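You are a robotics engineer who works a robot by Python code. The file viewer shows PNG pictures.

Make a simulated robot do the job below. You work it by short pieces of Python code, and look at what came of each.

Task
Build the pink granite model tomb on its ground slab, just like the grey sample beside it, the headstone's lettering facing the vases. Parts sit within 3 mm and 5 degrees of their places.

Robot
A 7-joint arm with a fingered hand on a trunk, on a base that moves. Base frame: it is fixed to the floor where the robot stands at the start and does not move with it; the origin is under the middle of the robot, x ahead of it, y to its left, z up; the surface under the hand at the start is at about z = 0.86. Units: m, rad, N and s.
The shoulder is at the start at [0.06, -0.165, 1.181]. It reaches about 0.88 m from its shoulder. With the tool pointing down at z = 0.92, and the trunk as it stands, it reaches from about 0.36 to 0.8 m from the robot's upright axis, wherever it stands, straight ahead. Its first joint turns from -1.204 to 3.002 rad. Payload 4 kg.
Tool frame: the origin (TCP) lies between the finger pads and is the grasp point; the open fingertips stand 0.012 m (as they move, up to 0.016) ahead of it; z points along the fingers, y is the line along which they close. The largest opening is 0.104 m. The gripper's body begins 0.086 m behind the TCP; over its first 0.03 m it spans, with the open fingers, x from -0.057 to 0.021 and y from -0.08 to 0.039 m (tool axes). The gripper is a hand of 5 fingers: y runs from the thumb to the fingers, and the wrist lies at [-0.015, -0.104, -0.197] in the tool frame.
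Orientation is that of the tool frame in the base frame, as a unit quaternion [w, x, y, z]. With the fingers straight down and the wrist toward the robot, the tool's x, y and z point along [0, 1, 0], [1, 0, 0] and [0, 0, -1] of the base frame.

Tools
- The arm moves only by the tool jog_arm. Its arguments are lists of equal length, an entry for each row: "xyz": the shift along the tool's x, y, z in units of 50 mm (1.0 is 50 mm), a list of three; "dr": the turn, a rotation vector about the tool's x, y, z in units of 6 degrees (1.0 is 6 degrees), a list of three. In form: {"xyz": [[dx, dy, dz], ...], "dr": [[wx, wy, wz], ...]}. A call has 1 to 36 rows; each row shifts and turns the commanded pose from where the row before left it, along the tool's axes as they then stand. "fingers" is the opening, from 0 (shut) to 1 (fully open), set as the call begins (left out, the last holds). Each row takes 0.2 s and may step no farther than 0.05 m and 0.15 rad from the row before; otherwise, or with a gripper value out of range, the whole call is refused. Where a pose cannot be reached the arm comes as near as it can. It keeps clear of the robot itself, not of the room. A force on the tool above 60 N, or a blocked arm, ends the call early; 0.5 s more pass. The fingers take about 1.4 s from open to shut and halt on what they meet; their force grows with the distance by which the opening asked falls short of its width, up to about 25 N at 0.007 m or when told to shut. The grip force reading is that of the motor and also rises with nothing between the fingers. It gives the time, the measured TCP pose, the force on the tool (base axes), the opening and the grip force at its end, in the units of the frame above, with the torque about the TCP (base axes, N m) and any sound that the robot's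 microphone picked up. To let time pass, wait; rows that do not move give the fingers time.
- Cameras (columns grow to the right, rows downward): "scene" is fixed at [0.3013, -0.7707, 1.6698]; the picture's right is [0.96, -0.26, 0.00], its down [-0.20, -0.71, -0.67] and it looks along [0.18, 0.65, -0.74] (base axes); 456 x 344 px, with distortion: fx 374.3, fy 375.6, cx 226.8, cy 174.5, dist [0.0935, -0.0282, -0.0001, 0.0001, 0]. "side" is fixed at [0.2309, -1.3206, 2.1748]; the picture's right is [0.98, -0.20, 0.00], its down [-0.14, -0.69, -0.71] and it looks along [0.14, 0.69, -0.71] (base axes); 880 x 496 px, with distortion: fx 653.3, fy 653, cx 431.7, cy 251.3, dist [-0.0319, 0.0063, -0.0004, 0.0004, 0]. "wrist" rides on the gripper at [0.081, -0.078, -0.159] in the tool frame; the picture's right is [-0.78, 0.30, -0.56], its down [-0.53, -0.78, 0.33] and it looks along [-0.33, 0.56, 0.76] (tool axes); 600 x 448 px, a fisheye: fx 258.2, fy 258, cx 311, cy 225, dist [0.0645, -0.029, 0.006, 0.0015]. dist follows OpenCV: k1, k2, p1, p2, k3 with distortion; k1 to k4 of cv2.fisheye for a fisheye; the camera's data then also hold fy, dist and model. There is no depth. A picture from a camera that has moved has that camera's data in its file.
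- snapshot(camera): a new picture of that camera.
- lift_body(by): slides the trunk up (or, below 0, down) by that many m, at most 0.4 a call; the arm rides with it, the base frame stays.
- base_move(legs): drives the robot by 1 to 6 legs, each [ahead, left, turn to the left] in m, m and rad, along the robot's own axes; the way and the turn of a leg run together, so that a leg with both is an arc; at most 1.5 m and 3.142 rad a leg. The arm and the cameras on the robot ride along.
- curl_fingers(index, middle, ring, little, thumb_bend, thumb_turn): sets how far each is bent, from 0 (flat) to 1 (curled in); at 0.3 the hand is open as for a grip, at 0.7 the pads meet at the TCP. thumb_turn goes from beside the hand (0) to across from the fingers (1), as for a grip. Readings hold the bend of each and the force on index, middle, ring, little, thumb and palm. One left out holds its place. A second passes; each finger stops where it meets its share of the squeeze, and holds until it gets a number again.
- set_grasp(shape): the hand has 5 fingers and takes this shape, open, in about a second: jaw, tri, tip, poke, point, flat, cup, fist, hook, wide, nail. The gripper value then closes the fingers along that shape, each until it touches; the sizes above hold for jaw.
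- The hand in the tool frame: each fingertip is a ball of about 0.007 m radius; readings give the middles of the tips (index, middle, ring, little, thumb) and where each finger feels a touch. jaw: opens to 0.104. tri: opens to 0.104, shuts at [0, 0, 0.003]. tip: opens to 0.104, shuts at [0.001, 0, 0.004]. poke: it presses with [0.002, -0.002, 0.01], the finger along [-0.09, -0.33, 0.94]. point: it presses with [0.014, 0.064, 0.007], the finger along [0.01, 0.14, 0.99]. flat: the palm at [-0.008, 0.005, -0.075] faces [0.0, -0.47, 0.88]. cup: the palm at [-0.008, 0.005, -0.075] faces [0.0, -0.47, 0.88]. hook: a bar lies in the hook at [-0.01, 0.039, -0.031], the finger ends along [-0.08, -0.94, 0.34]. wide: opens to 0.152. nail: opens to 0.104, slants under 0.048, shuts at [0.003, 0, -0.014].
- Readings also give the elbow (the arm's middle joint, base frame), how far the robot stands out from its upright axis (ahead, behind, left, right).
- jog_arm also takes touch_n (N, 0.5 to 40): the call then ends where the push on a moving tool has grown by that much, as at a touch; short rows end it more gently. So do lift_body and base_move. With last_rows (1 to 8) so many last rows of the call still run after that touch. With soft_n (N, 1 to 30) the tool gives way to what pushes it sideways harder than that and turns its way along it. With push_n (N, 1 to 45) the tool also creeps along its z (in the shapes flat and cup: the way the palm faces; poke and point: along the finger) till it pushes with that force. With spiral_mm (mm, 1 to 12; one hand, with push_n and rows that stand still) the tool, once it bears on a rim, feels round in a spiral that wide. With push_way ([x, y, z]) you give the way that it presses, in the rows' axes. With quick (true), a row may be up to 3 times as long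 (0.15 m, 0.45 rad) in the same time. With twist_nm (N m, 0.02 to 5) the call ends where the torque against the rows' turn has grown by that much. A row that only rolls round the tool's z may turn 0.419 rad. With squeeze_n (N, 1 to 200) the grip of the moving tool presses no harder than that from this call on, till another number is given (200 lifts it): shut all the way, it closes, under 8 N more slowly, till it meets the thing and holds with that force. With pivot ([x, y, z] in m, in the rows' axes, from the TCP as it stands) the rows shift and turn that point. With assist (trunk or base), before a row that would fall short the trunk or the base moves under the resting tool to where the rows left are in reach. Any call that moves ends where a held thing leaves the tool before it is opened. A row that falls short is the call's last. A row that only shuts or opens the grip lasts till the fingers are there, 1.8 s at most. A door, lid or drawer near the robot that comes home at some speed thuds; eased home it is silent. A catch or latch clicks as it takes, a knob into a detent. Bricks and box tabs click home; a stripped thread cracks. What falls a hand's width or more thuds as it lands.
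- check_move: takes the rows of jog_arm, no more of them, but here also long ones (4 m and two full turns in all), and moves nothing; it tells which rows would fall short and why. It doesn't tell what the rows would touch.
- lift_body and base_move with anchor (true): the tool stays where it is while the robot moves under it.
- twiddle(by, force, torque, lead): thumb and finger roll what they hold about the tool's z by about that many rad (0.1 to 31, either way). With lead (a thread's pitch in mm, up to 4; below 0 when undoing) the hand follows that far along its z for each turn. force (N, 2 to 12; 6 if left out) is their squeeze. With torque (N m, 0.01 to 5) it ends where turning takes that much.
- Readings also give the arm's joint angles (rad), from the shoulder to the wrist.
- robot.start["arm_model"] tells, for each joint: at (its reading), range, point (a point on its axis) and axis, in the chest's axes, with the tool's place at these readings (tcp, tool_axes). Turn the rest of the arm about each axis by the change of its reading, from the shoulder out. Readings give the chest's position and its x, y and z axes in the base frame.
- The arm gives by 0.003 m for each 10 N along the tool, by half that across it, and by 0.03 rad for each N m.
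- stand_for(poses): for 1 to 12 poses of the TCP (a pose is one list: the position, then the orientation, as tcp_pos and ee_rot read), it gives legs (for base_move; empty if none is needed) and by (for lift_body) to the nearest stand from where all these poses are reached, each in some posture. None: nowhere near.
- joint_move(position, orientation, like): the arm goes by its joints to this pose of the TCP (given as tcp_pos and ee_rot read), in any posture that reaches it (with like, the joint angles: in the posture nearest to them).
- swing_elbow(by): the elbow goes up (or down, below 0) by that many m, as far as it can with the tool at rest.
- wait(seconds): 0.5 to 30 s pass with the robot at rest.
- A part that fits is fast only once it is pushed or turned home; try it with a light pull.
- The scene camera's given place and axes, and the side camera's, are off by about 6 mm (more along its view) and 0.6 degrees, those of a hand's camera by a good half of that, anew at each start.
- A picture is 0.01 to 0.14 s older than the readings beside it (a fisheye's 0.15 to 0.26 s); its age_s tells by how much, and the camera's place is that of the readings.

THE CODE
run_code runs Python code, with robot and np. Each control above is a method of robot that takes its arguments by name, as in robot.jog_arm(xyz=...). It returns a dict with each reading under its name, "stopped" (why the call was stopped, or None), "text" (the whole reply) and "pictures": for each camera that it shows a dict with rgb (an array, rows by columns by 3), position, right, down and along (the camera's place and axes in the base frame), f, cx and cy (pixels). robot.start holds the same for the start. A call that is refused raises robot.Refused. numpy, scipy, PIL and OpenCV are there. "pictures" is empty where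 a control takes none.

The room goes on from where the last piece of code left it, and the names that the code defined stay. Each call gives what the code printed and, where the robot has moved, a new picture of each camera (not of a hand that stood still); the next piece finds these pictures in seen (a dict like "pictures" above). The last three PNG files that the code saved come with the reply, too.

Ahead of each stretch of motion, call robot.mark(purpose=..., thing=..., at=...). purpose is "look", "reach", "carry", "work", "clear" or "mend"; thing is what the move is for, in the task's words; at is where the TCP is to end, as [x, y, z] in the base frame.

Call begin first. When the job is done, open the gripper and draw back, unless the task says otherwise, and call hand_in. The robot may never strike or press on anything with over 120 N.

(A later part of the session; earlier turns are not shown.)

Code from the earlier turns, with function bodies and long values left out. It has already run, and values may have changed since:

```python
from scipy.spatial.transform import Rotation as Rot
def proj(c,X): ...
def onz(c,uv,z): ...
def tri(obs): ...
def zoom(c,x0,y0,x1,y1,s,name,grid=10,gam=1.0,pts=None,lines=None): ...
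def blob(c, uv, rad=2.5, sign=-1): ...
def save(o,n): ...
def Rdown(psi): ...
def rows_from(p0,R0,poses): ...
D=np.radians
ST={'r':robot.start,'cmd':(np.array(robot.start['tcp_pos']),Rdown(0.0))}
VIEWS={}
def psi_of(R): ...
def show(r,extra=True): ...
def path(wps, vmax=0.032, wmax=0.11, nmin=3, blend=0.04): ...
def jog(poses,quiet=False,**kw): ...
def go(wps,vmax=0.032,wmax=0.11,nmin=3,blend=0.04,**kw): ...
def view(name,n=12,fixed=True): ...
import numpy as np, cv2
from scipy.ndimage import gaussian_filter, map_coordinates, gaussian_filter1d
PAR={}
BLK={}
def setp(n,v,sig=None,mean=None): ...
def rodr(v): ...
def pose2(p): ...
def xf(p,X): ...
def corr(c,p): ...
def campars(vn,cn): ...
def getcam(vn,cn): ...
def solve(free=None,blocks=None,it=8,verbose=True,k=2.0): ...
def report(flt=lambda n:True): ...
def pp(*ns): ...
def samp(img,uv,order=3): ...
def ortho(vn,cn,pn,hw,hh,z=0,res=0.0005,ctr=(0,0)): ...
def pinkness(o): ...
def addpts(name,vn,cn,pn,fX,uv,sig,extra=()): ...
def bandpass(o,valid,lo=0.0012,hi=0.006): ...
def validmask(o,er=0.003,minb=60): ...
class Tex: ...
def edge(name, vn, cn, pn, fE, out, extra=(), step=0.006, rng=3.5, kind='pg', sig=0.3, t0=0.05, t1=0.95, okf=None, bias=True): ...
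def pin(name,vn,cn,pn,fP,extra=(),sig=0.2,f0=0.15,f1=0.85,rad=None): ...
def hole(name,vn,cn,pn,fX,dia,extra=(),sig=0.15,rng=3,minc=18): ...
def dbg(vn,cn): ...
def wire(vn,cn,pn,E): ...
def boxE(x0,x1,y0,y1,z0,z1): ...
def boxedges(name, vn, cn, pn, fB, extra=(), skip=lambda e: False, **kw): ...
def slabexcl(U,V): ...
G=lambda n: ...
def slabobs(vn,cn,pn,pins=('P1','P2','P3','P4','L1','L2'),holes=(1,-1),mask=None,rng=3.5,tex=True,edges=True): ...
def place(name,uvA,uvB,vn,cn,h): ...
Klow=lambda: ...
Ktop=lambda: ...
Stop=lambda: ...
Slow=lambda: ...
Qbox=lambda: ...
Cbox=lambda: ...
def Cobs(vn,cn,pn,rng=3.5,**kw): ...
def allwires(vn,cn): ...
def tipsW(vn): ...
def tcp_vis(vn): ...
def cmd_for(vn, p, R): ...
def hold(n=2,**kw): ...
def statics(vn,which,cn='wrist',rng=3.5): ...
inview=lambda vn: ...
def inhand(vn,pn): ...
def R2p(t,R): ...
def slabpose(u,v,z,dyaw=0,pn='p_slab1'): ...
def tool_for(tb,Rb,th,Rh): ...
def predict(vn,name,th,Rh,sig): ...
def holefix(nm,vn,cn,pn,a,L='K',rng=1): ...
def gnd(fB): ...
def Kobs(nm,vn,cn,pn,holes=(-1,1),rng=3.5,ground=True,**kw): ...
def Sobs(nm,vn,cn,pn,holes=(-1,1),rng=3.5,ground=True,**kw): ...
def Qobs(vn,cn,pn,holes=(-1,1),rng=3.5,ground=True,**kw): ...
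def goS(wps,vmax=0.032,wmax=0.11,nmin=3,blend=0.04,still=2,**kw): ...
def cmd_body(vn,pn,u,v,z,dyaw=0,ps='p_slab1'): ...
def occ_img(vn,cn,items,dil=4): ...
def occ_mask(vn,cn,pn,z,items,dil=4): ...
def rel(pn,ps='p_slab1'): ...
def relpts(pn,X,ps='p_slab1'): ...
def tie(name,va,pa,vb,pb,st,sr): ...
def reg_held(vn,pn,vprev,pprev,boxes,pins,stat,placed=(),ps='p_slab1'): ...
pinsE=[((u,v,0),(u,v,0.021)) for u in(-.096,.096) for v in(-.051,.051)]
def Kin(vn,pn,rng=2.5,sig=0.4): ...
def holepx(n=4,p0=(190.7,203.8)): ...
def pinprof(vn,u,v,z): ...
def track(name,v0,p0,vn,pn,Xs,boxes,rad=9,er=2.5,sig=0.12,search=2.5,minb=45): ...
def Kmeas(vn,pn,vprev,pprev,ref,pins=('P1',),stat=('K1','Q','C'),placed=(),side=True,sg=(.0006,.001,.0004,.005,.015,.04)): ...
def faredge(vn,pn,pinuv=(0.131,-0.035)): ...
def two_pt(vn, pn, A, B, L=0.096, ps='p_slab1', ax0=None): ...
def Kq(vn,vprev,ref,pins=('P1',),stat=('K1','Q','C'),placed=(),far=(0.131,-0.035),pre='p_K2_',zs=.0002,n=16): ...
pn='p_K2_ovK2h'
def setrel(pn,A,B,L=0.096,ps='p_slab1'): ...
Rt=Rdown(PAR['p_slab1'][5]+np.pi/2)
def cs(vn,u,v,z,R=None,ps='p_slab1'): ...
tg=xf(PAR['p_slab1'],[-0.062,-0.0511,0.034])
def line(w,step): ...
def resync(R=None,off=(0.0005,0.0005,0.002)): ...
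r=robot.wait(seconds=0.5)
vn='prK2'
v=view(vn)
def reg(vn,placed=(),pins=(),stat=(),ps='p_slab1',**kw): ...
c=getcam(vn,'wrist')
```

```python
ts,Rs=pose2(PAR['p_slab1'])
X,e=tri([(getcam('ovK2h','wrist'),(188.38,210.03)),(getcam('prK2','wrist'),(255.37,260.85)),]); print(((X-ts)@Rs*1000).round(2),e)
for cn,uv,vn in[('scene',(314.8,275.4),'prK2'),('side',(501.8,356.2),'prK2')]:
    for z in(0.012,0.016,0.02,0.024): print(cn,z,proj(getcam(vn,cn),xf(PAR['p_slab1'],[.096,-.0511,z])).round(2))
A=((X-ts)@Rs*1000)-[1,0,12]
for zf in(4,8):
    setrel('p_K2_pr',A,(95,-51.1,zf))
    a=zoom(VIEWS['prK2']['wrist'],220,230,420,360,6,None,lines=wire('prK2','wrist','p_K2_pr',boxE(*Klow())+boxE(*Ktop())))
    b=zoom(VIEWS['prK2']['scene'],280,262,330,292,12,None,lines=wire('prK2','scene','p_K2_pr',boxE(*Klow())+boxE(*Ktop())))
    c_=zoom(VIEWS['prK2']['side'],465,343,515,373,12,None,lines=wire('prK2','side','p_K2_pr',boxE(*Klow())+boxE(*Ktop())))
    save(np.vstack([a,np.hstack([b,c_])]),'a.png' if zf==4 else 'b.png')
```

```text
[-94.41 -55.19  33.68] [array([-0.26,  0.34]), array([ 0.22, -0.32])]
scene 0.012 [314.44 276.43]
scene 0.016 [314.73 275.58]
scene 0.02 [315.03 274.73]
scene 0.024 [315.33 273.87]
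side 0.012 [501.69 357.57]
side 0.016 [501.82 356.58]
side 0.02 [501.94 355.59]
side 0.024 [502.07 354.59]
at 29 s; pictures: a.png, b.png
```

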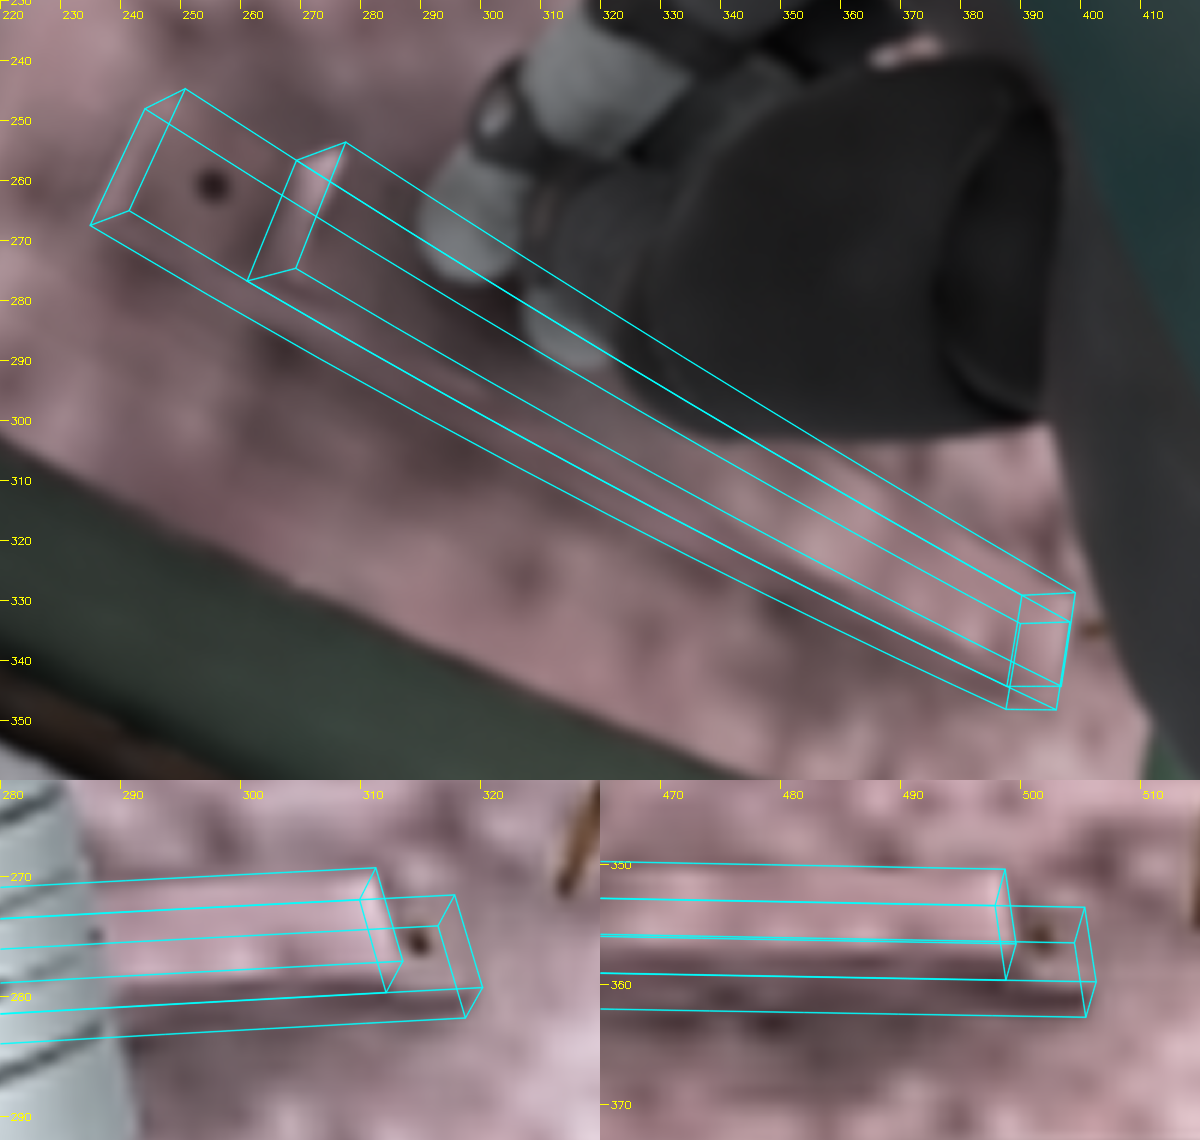

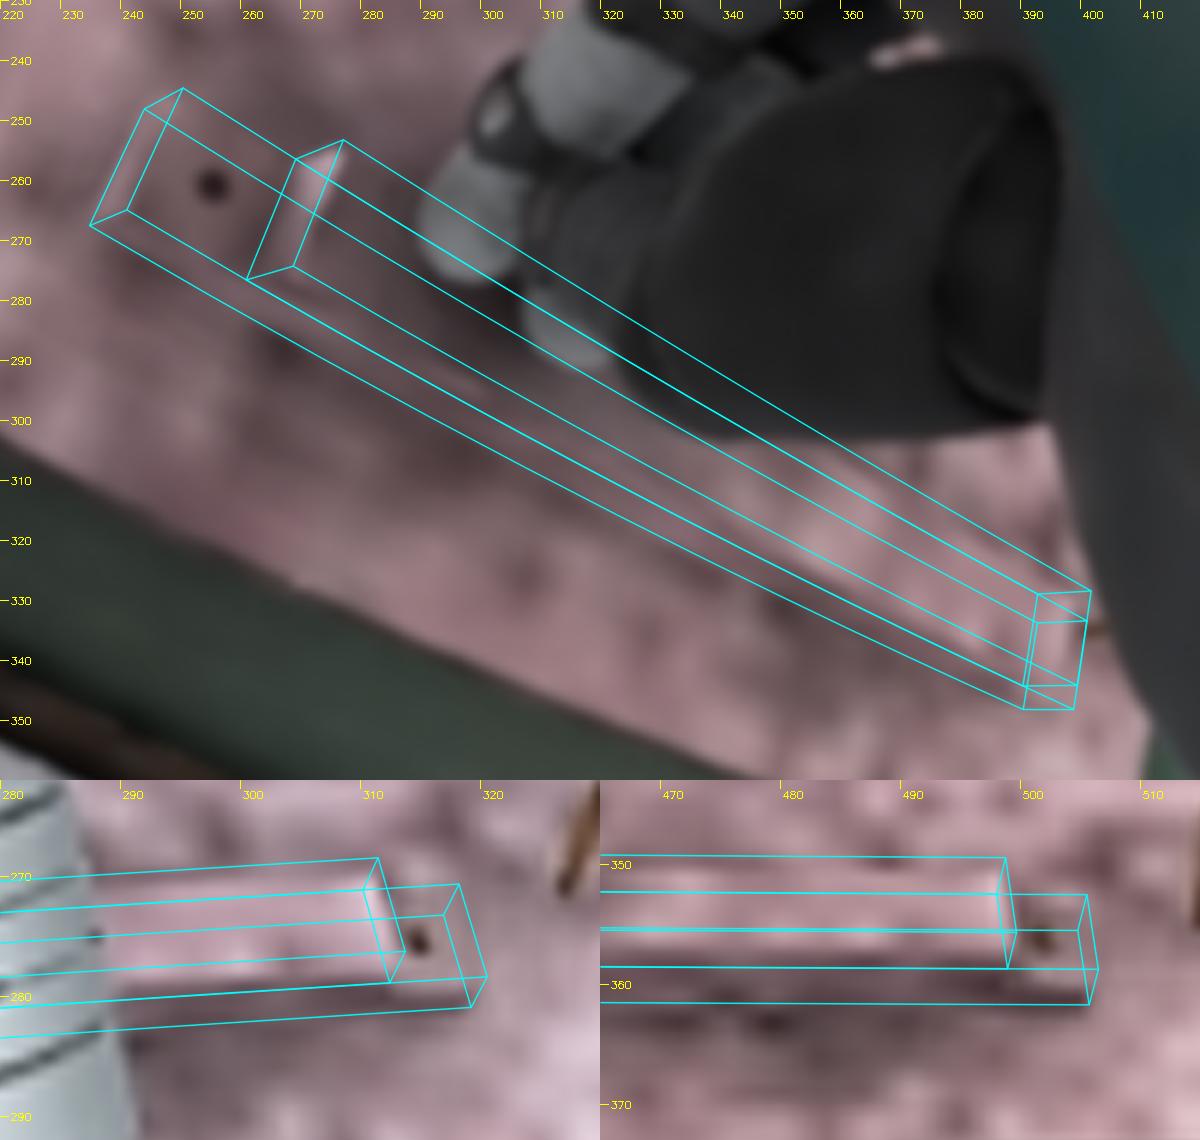

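```python
setrel('p_K2_pr',(-95.6,-55.2,21.9),(95.2,-51.1,1.5))
Rbt=np.array([[-1,0,0],[0,1,0],[0,0,-1.]])  # tool axes in the body frame
tb,Rb=pose2(PAR['p_K2_pr']); pg=tb+Rb@np.array([-0.058,0,0.018]); Rg=Rb@Rbt
print(((pg-ts)@Rs*1000).round(1))
robot.mark(purpose='mend',thing='long kerb',at=[float(a) for a in pg])
w=cmd_for('prK2',pg,Rg); p0,R0=ST['cmd']
rv=Rot.from_matrix(w[1]@R0.T).as_rotvec()
P=[(p0+[0,0,0.005],R0),(p0+[0,0,0.008],rodr(rv*0.15)@R0),(np.r_[(p0[:2]+w[0][:2])/2,p0[2]+0.008],rodr(rv*0.45)@R0),(np.r_[w[0][:2],p0[2]+0.005],rodr(rv*0.8)@R0)]
z0=p0[2]+0.005
P+=[(np.r_[w[0][:2],z0+(w[0][2]-z0)*f],w[1]) for f in(0.25,0.55,0.85,1)]
r=jog(P,fingers=0.36)
r=hold(7,fingers=0,squeeze_n=8)
vn='rgK2'; v=view(vn)
reg(vn,[('p_K2_pr',Klow()),('p_K2_pr',Ktop())],('P1',),('K1','Q','C'))
zoom(v['wrist'],200,200,420,390,5.5,'a.png',grid=20,lines=wire(vn,'wrist','p_slab1',pinsE)+wire(vn,'wrist','p_K2_pr',boxE(*Klow())+boxE(*Ktop())))
```

```text
[-55.9 -54.3  35.8]
t 30.6 stopped None tcp [0.4374, -0.417, 0.9105] psi 81.06 zaxis [-0.1114  0.0107 -0.9937] | err mm [-0.2  0.2 -0.9] deg [-0.08  0.   -0.07]
  F [-0.1, 0.2, 0.1] T [-0.06, -0.01, -0.01] w 0.0369 gf 0.0 ff [0.1, 0.0, 0.0, 0.0, 0.1, 0.0]
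   fingertips: [[0.009, 0.0266, 0.0035], [-0.0086, 0.0257, 0.0035], [-0.0249, -0.0063, -0.0549], [-0.0373, -0.0079, -0.0618], [0.0006, -0.0264, 0.0024]]
   joint angles: [0.995, 1.36, -1.082, 1.363, 2.122, -1.499, -1.457]
   elbow: [0.1381, -0.4929, 1.1388]
   joints allow a turn about the tool's z of: [4.014, -1.745]
   chest position: [0.0014, -0.0049, 1.181]
t 33.1 stopped None tcp [0.4372, -0.4169, 0.9107] psi 81.16 zaxis [-0.1112  0.0126 -0.9937] | err mm [-0.4  0.3 -0.7] deg [ 0.04 -0.01  0.04]
  F [-0.4, 0.7, 0.0] T [0.0, -0.02, 0.03] w 0.0132 gf 7.8 ff [2.7, 4.6, 0.0, 0.0, 7.5, 0.1]
   mean force: [0.05, 0.02, 0.09]
   fingertips: [[0.0098, 0.0123, 0.0043], [-0.0094, 0.0104, 0.0041], [-0.0247, -0.0069, -0.0624], [-0.0358, -0.0066, -0.0689], [0.001, -0.0177, 0.0032]]
   touch: [[0.0079, 0.0061, 0.0035], [-0.0088, 0.0059, 0.0033], -, -, [-0.0001, -0.0123, 0.0031]]
   joint angles: [0.995, 1.36, -1.082, 1.363, 2.122, -1.499, -1.457]
   elbow: [0.1381, -0.4929, 1.1388]
   joints allow a turn about the tool's z of: [4.014, -1.745]
   chest position: [0.0013, -0.0049, 1.181]
rgK2 cam in tool [ 0.0805 -0.0778 -0.1591]
(40, 31, 1)
d_rgK2 mm [ 0.41  0.64 -0.62] deg [-0.018  0.193  0.001] +- [0.11 0.08 0.09] [0.016 0.022 0.016]
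tcp in slab [-56.6 -55.   34.3]
at 33 s; pictures: scene, wrist, side, a.png
```

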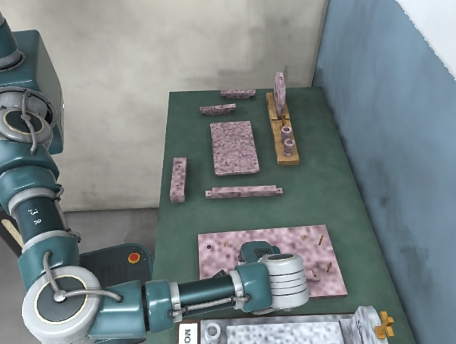

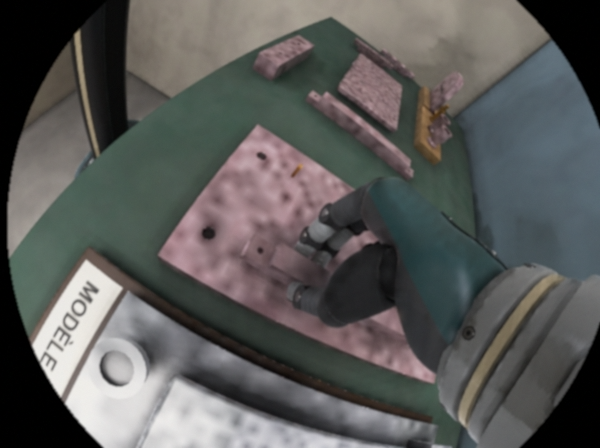

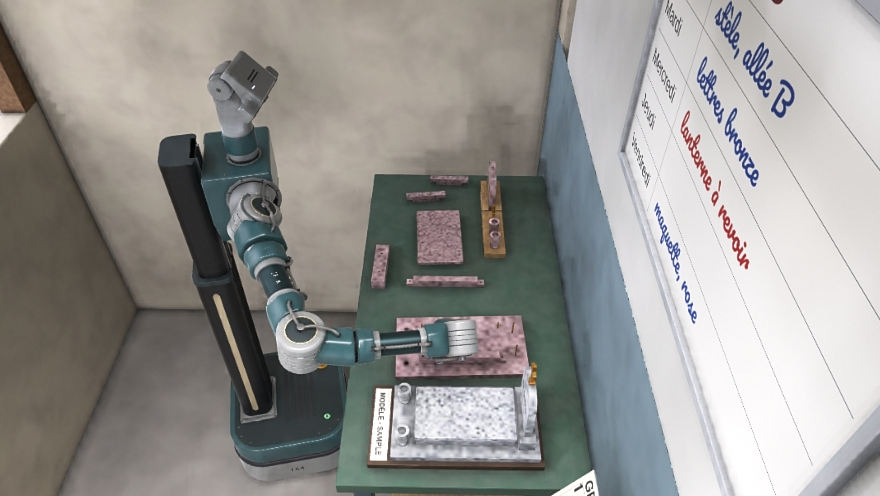

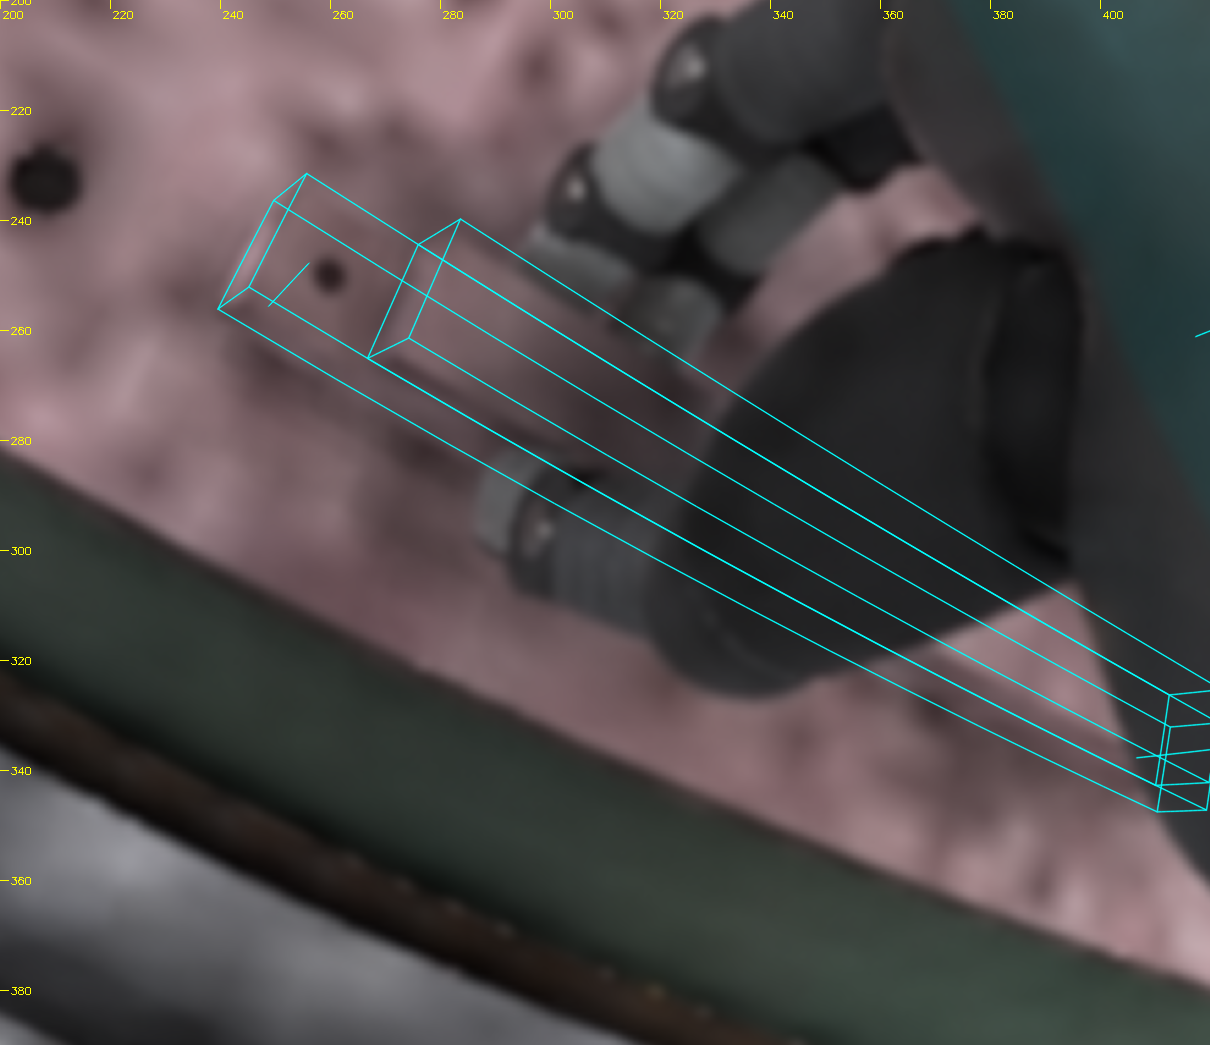

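```python
def holeS(vn,p0,z,rad=5.5):
    c=getcam(vn,'wrist'); g=gaussian_filter(c['rgb'].mean(2),1.5); x0,y0=int(p0[0]),int(p0[1]); w=g[y0-6:y0+7,x0-6:x0+7]; j=np.unravel_index(w.argmin(),w.shape)
    b=blob(c,(x0-6+j[1],y0-6+j[0]),rad); ts,Rs=pose2(PAR['p_slab1']); return b,((onz(c,b,ts[2]+z)-ts)@Rs*1000)
b,X=holeS('rgK2',(260,250),0.0338); print(b,X.round(2))
def about(piv,rv,dz=0):
    p0,R0=ST['cmd']; pa,Ra=tcp_vis(LASTV); d=p0-VIEWS[LASTV]['cmd'][0]; pa=pa+d; Q=rodr(rv)
    return p0+(piv+Q@(pa-piv)-pa)+[0,0,dz],Q@R0
LASTV='rgK2'; piv=xf(PAR['p_slab1'],[0.096,-0.0511,0.008])
dv=(-51.1-X[1])/1000
w=about(piv,[0,0,-dv/0.192],0.0004)
r=goS([w],vmax=0.002,wmax=0.012,still=4)
vn='rgK2b'; v=view(vn)
reg(vn,[('p_K2_pr',Klow()),('p_K2_pr',Ktop())],('P1',),('K1','Q','C'))
b,X=holeS(vn,b,0.034); print(b,X.round(2))
zoom(v['wrist'],200,200,420,390,5.5,'a.png',grid=20,lines=wire(vn,'wrist','p_slab1',pinsE))
```

```text
[259.76943335 249.9957716 ] [-94.39 -56.99  33.81]
t 35.0 stopped None tcp [0.4378, -0.4131, 0.9097] psi 79.66 zaxis [-0.1127  0.0182 -0.9935] | err mm [-0.6 -0.5 -2.1] deg [0.2  0.1  0.29]
  F [0.0, 0.0, 0.4] T [0.03, 0.01, 0.02] w 0.0132 gf 7.8 ff [3.1, 4.2, 0.1, 0.0, 7.3, 0.0]
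   mean force: [-0.08, -0.03, 0.4]
   fingertips: [[0.008, 0.0107, 0.0042], [-0.0094, 0.0104, 0.0041], [-0.0242, -0.0048, -0.0644], [-0.0372, -0.0046, -0.07], [0.001, -0.0177, 0.0032]]
   touch: [[0.0071, 0.006, 0.0042], [-0.0083, 0.0058, 0.0038], -, -, [0.0005, -0.012, 0.003]]
   joint angles: [0.986, 1.368, -1.08, 1.384, 2.128, -1.471, -1.428]
   elbow: [0.1365, -0.4938, 1.1411]
   joints allow a turn about the tool's z of: [4.014, -1.745]
   chest position: [0.0016, -0.0051, 1.181]
rgK2b cam in tool [ 0.0801 -0.075  -0.1587]
(43, 31, 1)
d_rgK2b mm [-0.6   1.78 -2.02] deg [ 0.002  0.138 -0.038] +- [0.1  0.08 0.08] [0.015 0.021 0.015]
tcp in slab [-57.  -50.5  33. ]
[260.12597648 250.5222243 ] [-94.6  -52.34  34.01]
at 35 s; pictures: scene, wrist, side, a.png
```

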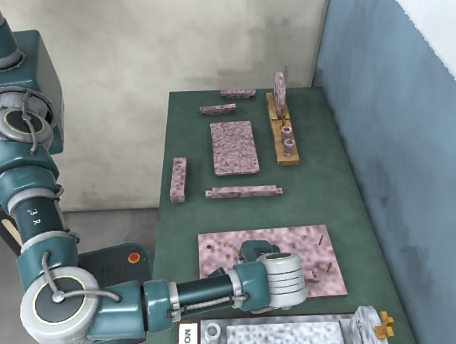

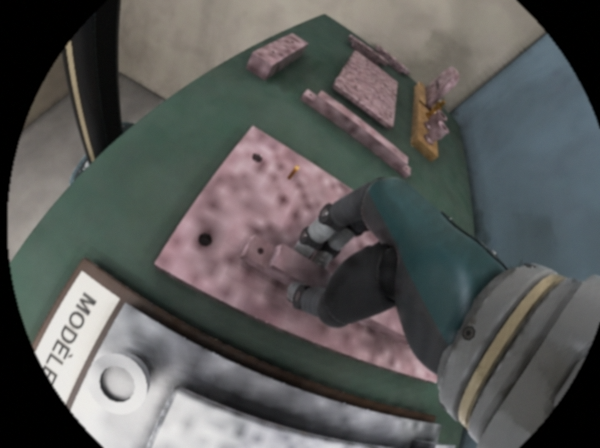

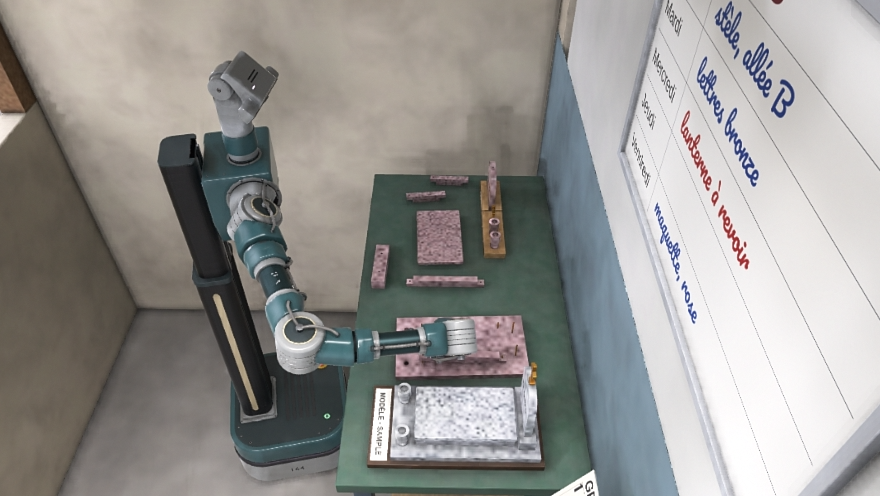

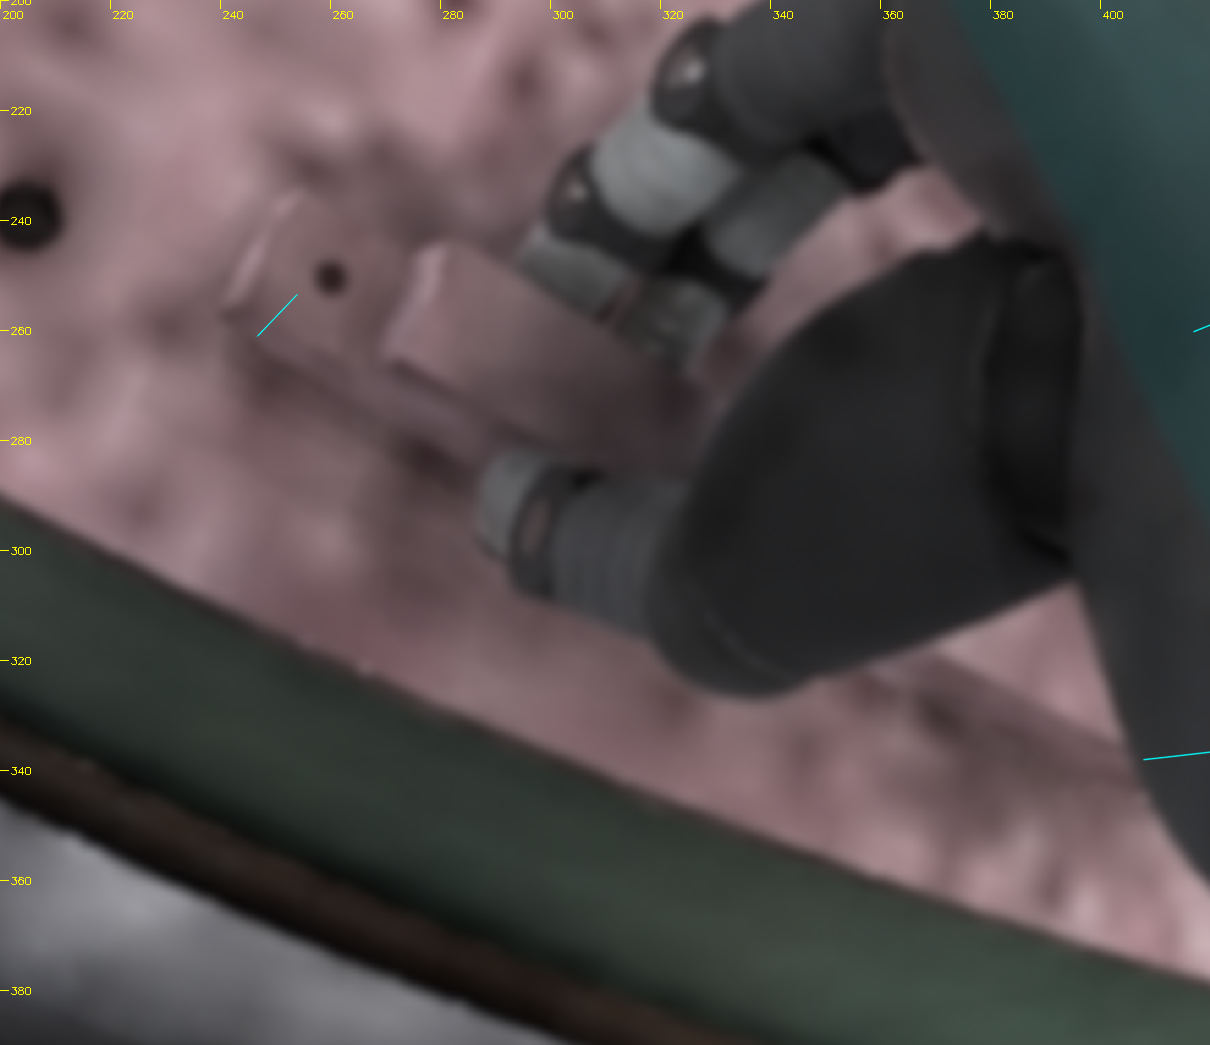

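```python
LASTV='rgK2b'; piv=xf(PAR['p_slab1'],[0.096,-0.0511,0.004]); vax=Rs[:,1]
P=[]
for f in np.linspace(0,1,9)[1:]:
    p,R=about(piv,vax*(-D(5.7)*f)); P.append((p+vax*0.0003*min(1,f*8)-np.array([0,0,0.0025])*f,R))
robot.mark(purpose='carry',thing='long kerb',at=[float(a) for a in xf(PAR['p_slab1'],[-0.058,-0.051,0.017])])
r=jog(P,touch_n=4)
def resync_on(P,p0):
    # after a stop: take the planned pose nearest to where the tool got
    z=ST['r']['tcp_pos'][2]-ZOFF; Q=[p0]+list(P); zs_=np.array([q[0][2] for q in Q]); f=np.interp(-z,-zs_,np.arange(len(Q))); i=min(int(f),len(Q)-2); a=f-i
    ST['cmd']=(Q[i][0]*(1-a)+Q[i+1][0]*a,rodr(Rot.from_matrix(Q[i+1][1]@Q[i][1].T).as_rotvec()*a)@Q[i][1])
ZOFF=0.0
if r['stopped']: resync_on(P,VIEWS['rgK2b']['cmd'])
r=robot.wait(seconds=0.5); ST['r']=r; show(r)
vn='dnK2'; v=view(vn)
setrel('p_K2_fin',(-96,-51.1,0),(96,-51.1,0))
reg(vn,[('p_K2_fin',Klow()),('p_K2_fin',Ktop())],('P1',),('K1','Q','C'))
zoom(v['wrist'],200,200,420,390,5.5,'a.png',grid=20,lines=wire(vn,'wrist','p_slab1',pinsE)+wire(vn,'wrist','p_K2_fin',boxE(*Klow())+boxE(*Ktop())))
```

```text
t 36.9 stopped None tcp [0.4366, -0.412, 0.8935] psi 79.33 zaxis [-0.0143 -0.0027 -0.9999] | err mm [ 0.3 -0.1 -0.4] deg [-0.01  0.06 -0.01]
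  F [2.5, -1.0, 0.0] T [-0.03, -0.03, 0.0] w 0.0129 gf 7.4 ff [3.3, 4.1, 0.1, 0.0, 7.5, 0.0]
   fingertips: [[0.0083, 0.012, 0.0039], [-0.0091, 0.0119, 0.0041], [-0.0242, -0.0048, -0.0644], [-0.0372, -0.0046, -0.07], [0.001, -0.0177, 0.0032]]
   touch: [[0.0079, 0.005, 0.0034], [-0.009, 0.0062, 0.0036], -, -, [-0.0005, -0.0116, 0.0029]]
   joint angles: [0.918, 1.431, -1.087, 1.471, 2.147, -1.318, -1.496]
   elbow: [0.1172, -0.5011, 1.1506]
   joints allow a turn about the tool's z of: [3.84, -1.92]
   chest position: [0.0016, -0.0051, 1.181]
t 37.4 stopped None tcp [0.4366, -0.412, 0.8934] psi 79.33 zaxis [-0.0163 -0.0025 -0.9999] | err mm [ 0.3 -0.1 -0.5] deg [-0.    0.17 -0.01]
  F [2.9, -1.7, -0.2] T [-0.04, -0.02, -0.01] w 0.0129 gf 7.6 ff [3.3, 4.0, 0.1, 0.0, 7.5, 0.1]
   mean force: [2.15, -0.34, -0.01]
   fingertips: [[0.0083, 0.012, 0.0039], [-0.0091, 0.0119, 0.0041], [-0.0242, -0.0048, -0.0644], [-0.0372, -0.0046, -0.07], [0.001, -0.0177, 0.0032]]
   touch: [[0.0078, 0.007, 0.0042], [-0.0087, 0.0073, 0.0033], -, -, [-0.0002, -0.0121, 0.0022]]
   joint angles: [0.918, 1.431, -1.087, 1.471, 2.147, -1.318, -1.496]
   elbow: [0.1172, -0.5011, 1.1506]
   chest position: [0.0029, -0.0059, 1.1813]
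dnK2 cam in tool [ 0.0828 -0.078  -0.1597]
(42, 32, 1)
d_dnK2 mm [0.73 0.79 0.68] deg [ 0.089  0.111 -0.013] +- [0.09 0.07 0.09] [0.015 0.02  0.015]
tcp in slab [-59.5 -50.3  16.7]
at 37 s; pictures: scene, wrist, side, a.png
```

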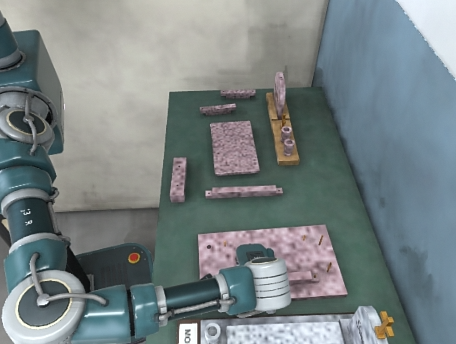

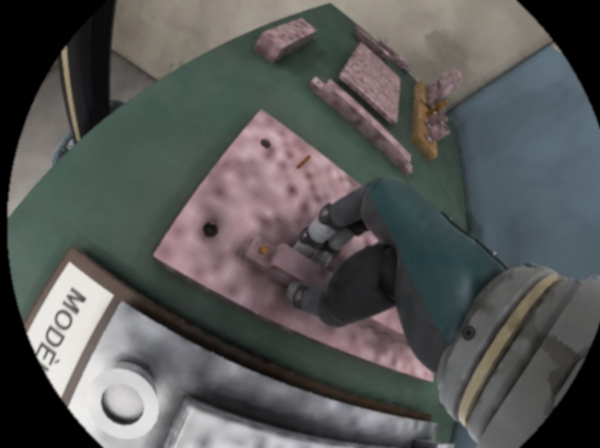

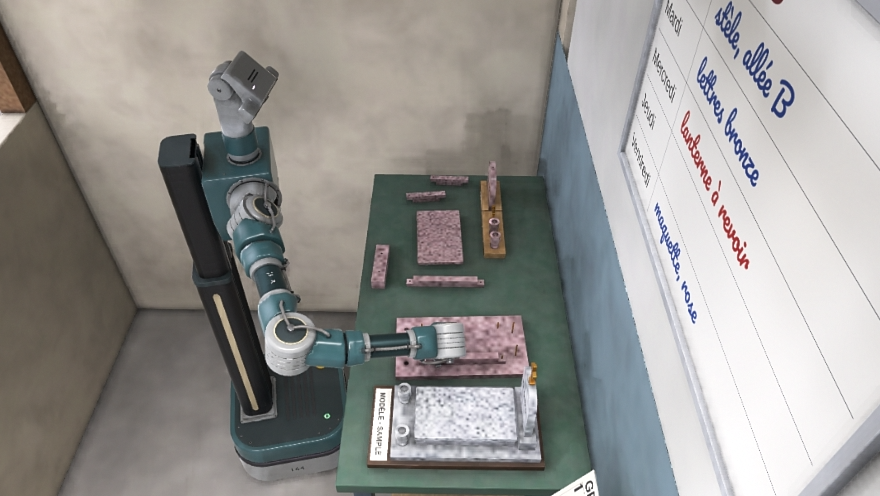

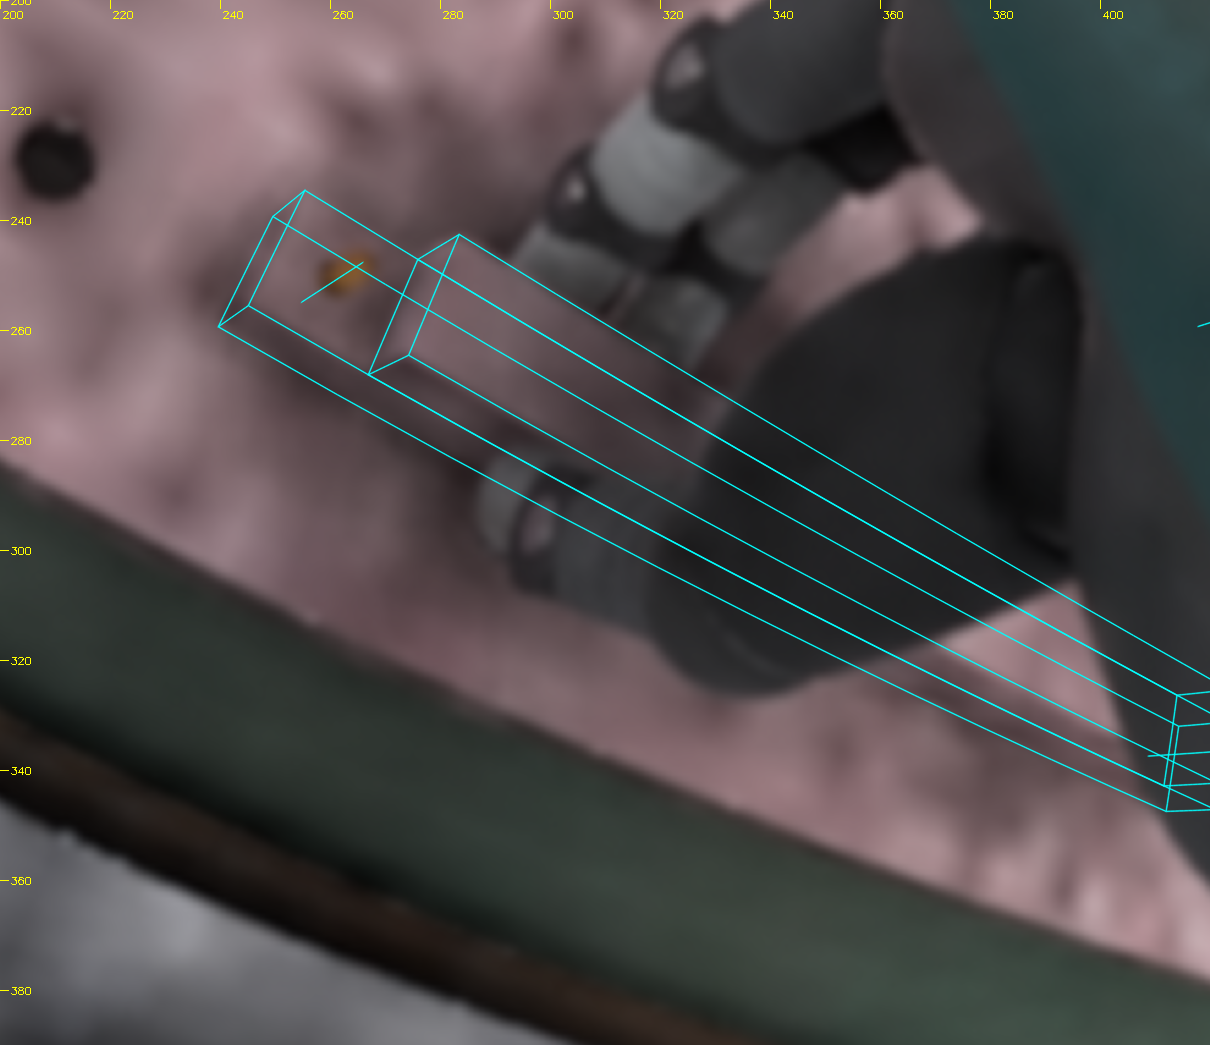

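```python
def moved(vn,ref='mid1',box=None,cn='side'):
    a=VIEWS[vn][cn]['rgb'];b=VIEWS[ref][cn]['rgb']; return zoom(np.abs(a-b)*3,340,140,570,400,3,None,grid=20)
k=PAR['p_K1']; tgt=np.array([k[0],k[1],k[2]+0.018]); Rk=Rdown(k[5]+np.pi/2)
p0,R0=ST['cmd']
robot.mark(purpose='clear',thing='long kerb',at=[float(a) for a in p0+[0,0,0.045]])
r=hold(2,fingers=0.36,squeeze_n=200,quiet=True)
robot.mark(purpose='reach',thing='second long kerb',at=[float(a) for a in tgt])
w=cmd_for('dnK2',tgt,Rk)
r=goS([(p0+[0,0,0.055],R0),(w[0]+[0,0,0.06],w[1]),(w[0]+[0,0,0.03],w[1])],vmax=0.036,blend=0.03,still=3)
vn='hovK1'; v=view(vn)
PL=[('p_K2_fin',Klow()),('p_K2_fin',Ktop())]
for itr in range(2):
    print(slabobs(vn,'wrist','p_slab1',pins=('P1','P3','L1'),mask=occ_mask(vn,'wrist','p_slab1',0,PL)),statics(vn,['K1','Q','C','S1','S2'])); solve(free=['d_'+vn],blocks=inview(vn))
pp('d_'+vn); pa,Ra=tcp_vis(vn); print((pa-tgt)*1000,psi_of(Ra)-psi_of(Rk))
zoom(v['wrist'],40,0,440,400,3,'a.png',grid=20,lines=allwires(vn,'wrist'))
save(np.vstack([zoom(v['side'],410,340,520,375,12,None,lines=wire(vn,'side','p_K2_fin',boxE(*Klow())+boxE(*Ktop()))),zoom(v['scene'],215,260,325,300,12,None,lines=wire(vn,'scene','p_K2_fin',boxE(*Klow())+boxE(*Ktop())))]),'b.png')
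```

```text
t 42.0 stopped None tcp [0.5117, -0.1529, 0.9083] psi 77.26 zaxis [ 0.0044  0.0035 -1.    ] | err mm [-1.2  1.8 -1.2] deg [ 0.12 -0.18 -0.14]
  F [1.0, -0.1, 1.1] T [0.01, 0.01, 0.0] w 0.0369 gf 0.0 ff [0.0, 0.0, 0.0, 0.1, 0.0, 0.0]
   mean force: [0.23, 0.06, 0.0]
   fingertips: [[0.0086, 0.0266, 0.0037], [-0.0096, 0.0255, 0.0042], [-0.025, -0.0074, -0.0549], [-0.0363, -0.008, -0.0623], [-0.0007, -0.0272, 0.003]]
   joint angles: [1.07, 0.993, -1.131, 1.737, 1.735, -1.124, -0.763]
   elbow: [0.2401, -0.4408, 1.0944]
   joints allow a turn about the tool's z of: [3.316, -2.443]
   chest position: [0.0037, -0.0035, 1.1839]
hovK1 cam in tool [ 0.0791 -0.0768 -0.1581]
(2, 0, 0) [(68, [True]), (66, [True, True]), 67, (38, []), (18, [])]
cost 124 it 6 N 6
(3, 0, 0) [(67, [True]), (66, [True, True]), 66, (38, []), (17, [])]
cost 125 it 5 N 6
d_hovK1 mm [-0.19 -0.24 -1.54] deg [-0.042  0.185 -0.012] +- [0.14 0.12 0.09] [0.024 0.03  0.023]
[ 0.0701528   2.22953868 29.22499737] -0.0012908986280137924
at 42 s; pictures: scene, wrist, side, a.png, b.png
```

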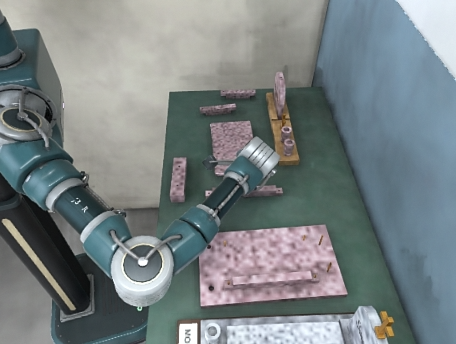

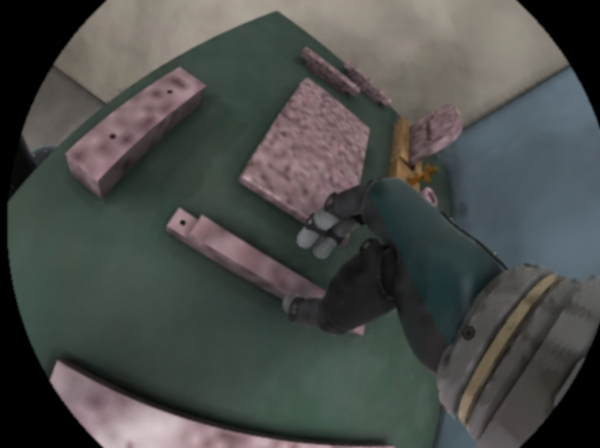

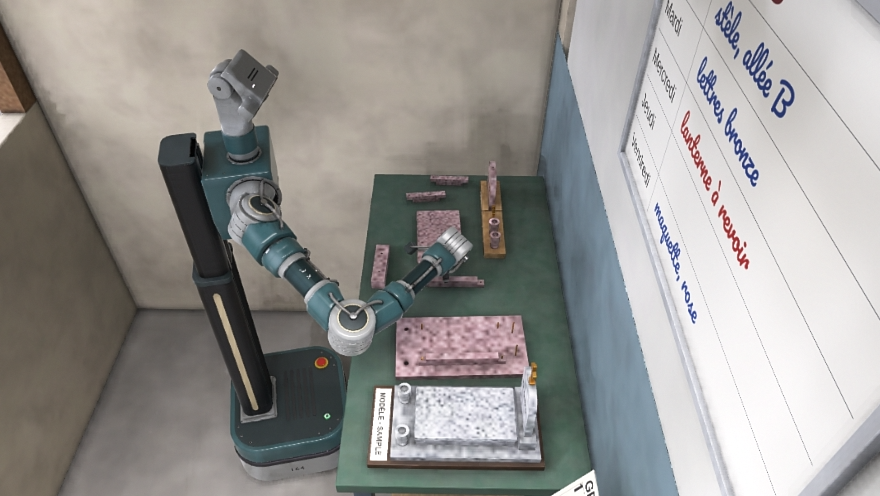

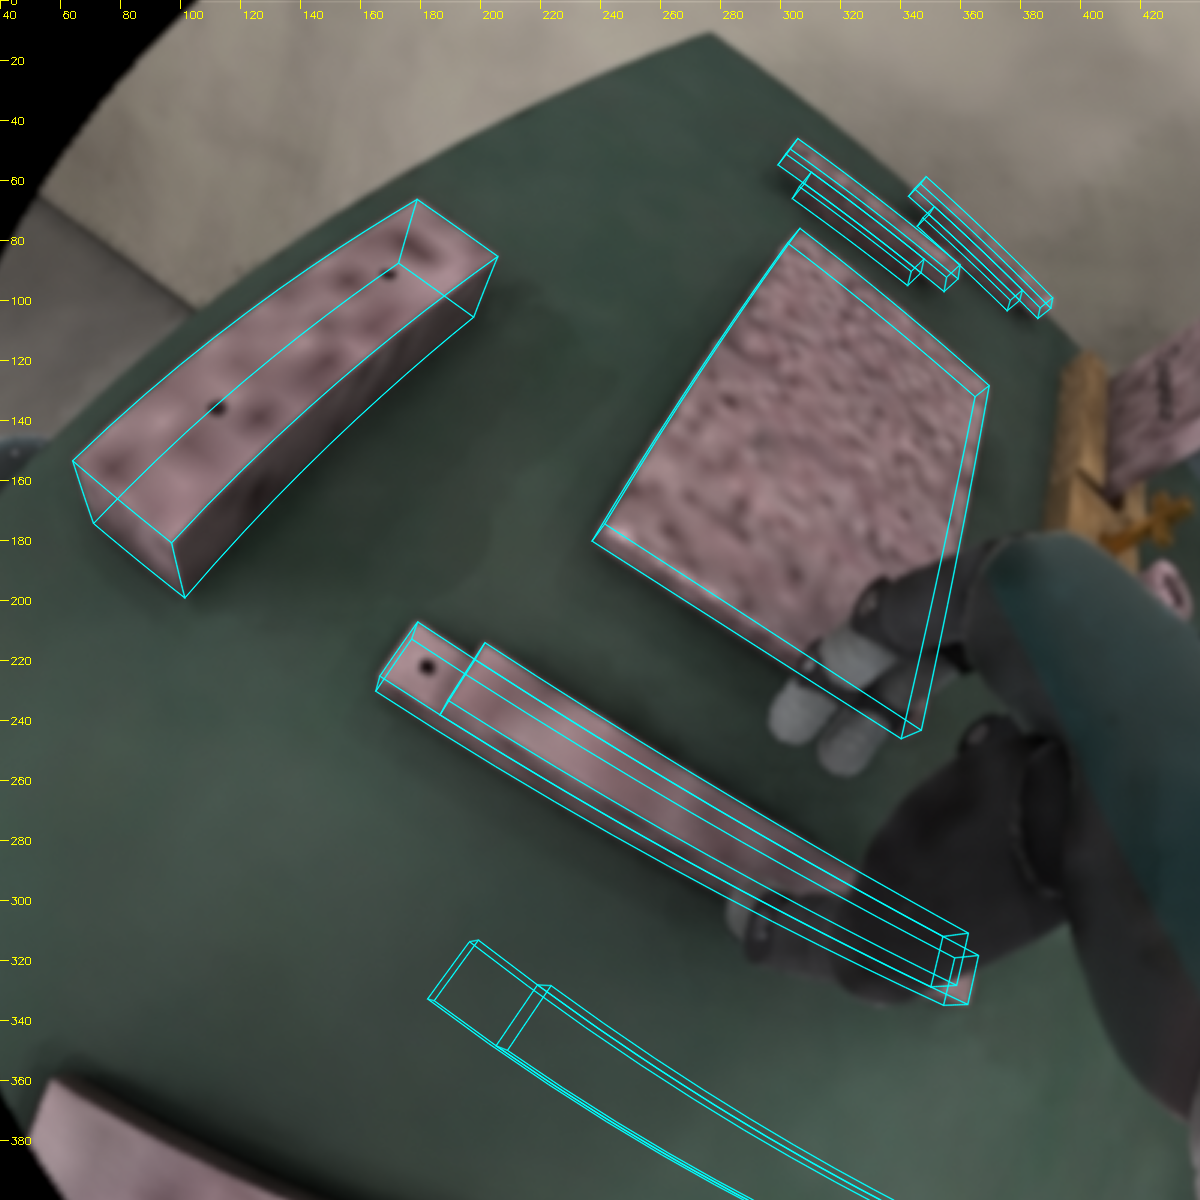

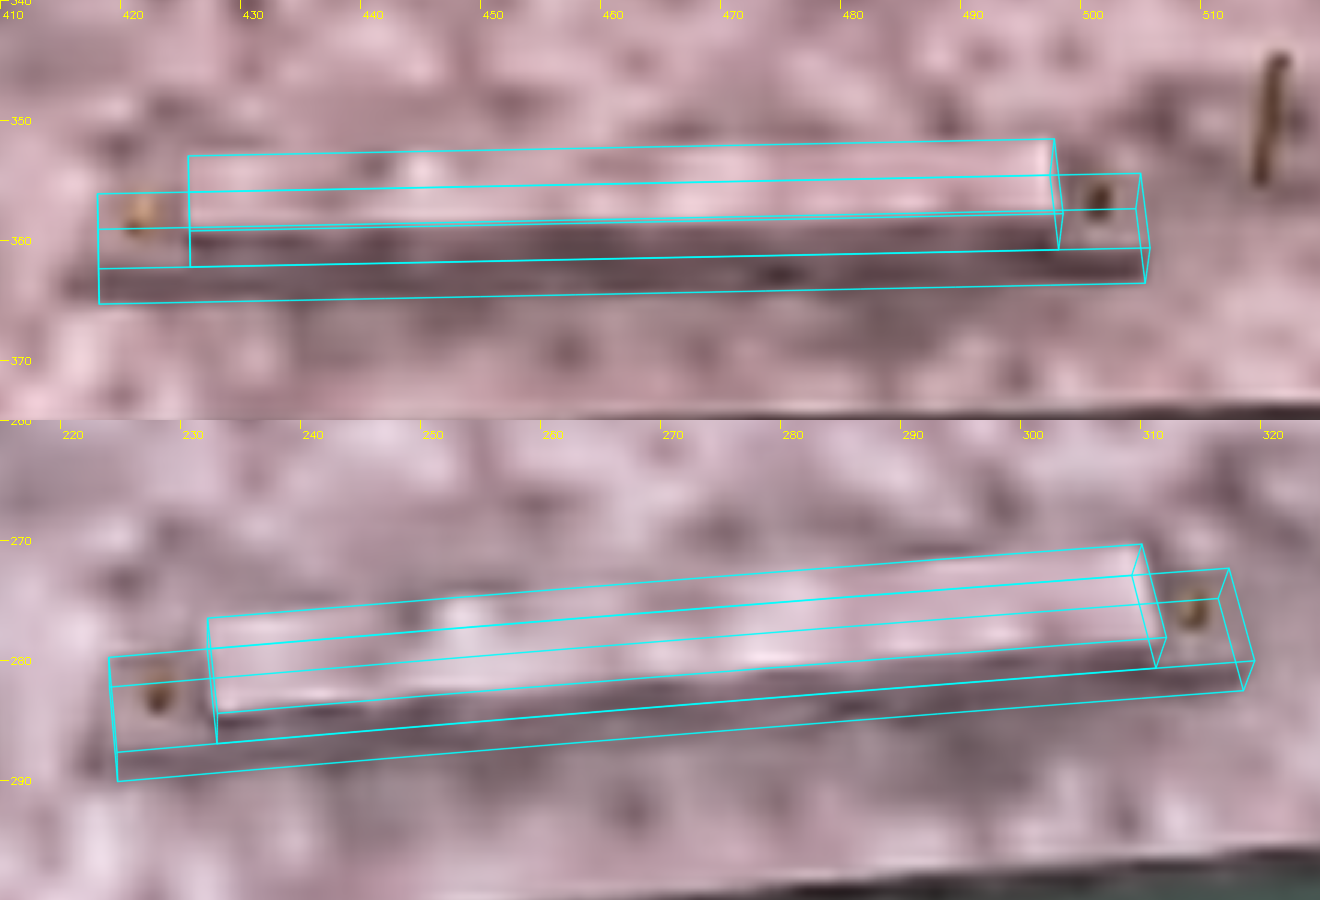

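```python
for k_ in [k_ for k_ in BLK if k_.startswith('tex_slab_hovK1')]: BLK.pop(k_)
w=cmd_for('hovK1',tgt,Rk)
r=goS([w],vmax=0.014,still=1,quiet=True)
r=hold(5,fingers=0.095)
print(r['bend'])
```

```text
t 45.6 stopped None tcp [0.5149, -0.1566, 0.8783] psi 77.48 zaxis [-0.0038  0.0024 -1.    ] | err mm [ 2.1  0.3 -2. ] deg [ 0.19 -0.04  0.09]
  F [-1.0, 0.6, -0.5] T [0.01, 0.01, -0.01] w 0.0155 gf 18.9 ff [7.5, 8.7, 0.1, 0.1, 16.1, 0.0]
   mean force: [-0.26, -0.11, -0.1]
   fingertips: [[0.0084, 0.0141, 0.0028], [-0.0081, 0.0148, 0.0025], [-0.0248, -0.005, -0.0656], [-0.0369, -0.0054, -0.0716], [0.0001, -0.0132, 0.0022]]
   touch: [[0.0077, 0.0093, 0.0028], [-0.0076, 0.0096, 0.0026], -, -, [-0.0002, -0.0075, 0.0021]]
   joint angles: [1.021, 0.979, -1.141, 1.696, 1.723, -1.093, -0.81]
   elbow: [0.2418, -0.4385, 1.0868]
   joints allow a turn about the tool's z of: [3.316, -2.443]
   chest position: [0.0039, -0.0035, 1.1838]
[0.65, 0.65, 1.0, 1.0, 0.64, 1.0]
at 46 s; pictures: scene, wrist, side
```

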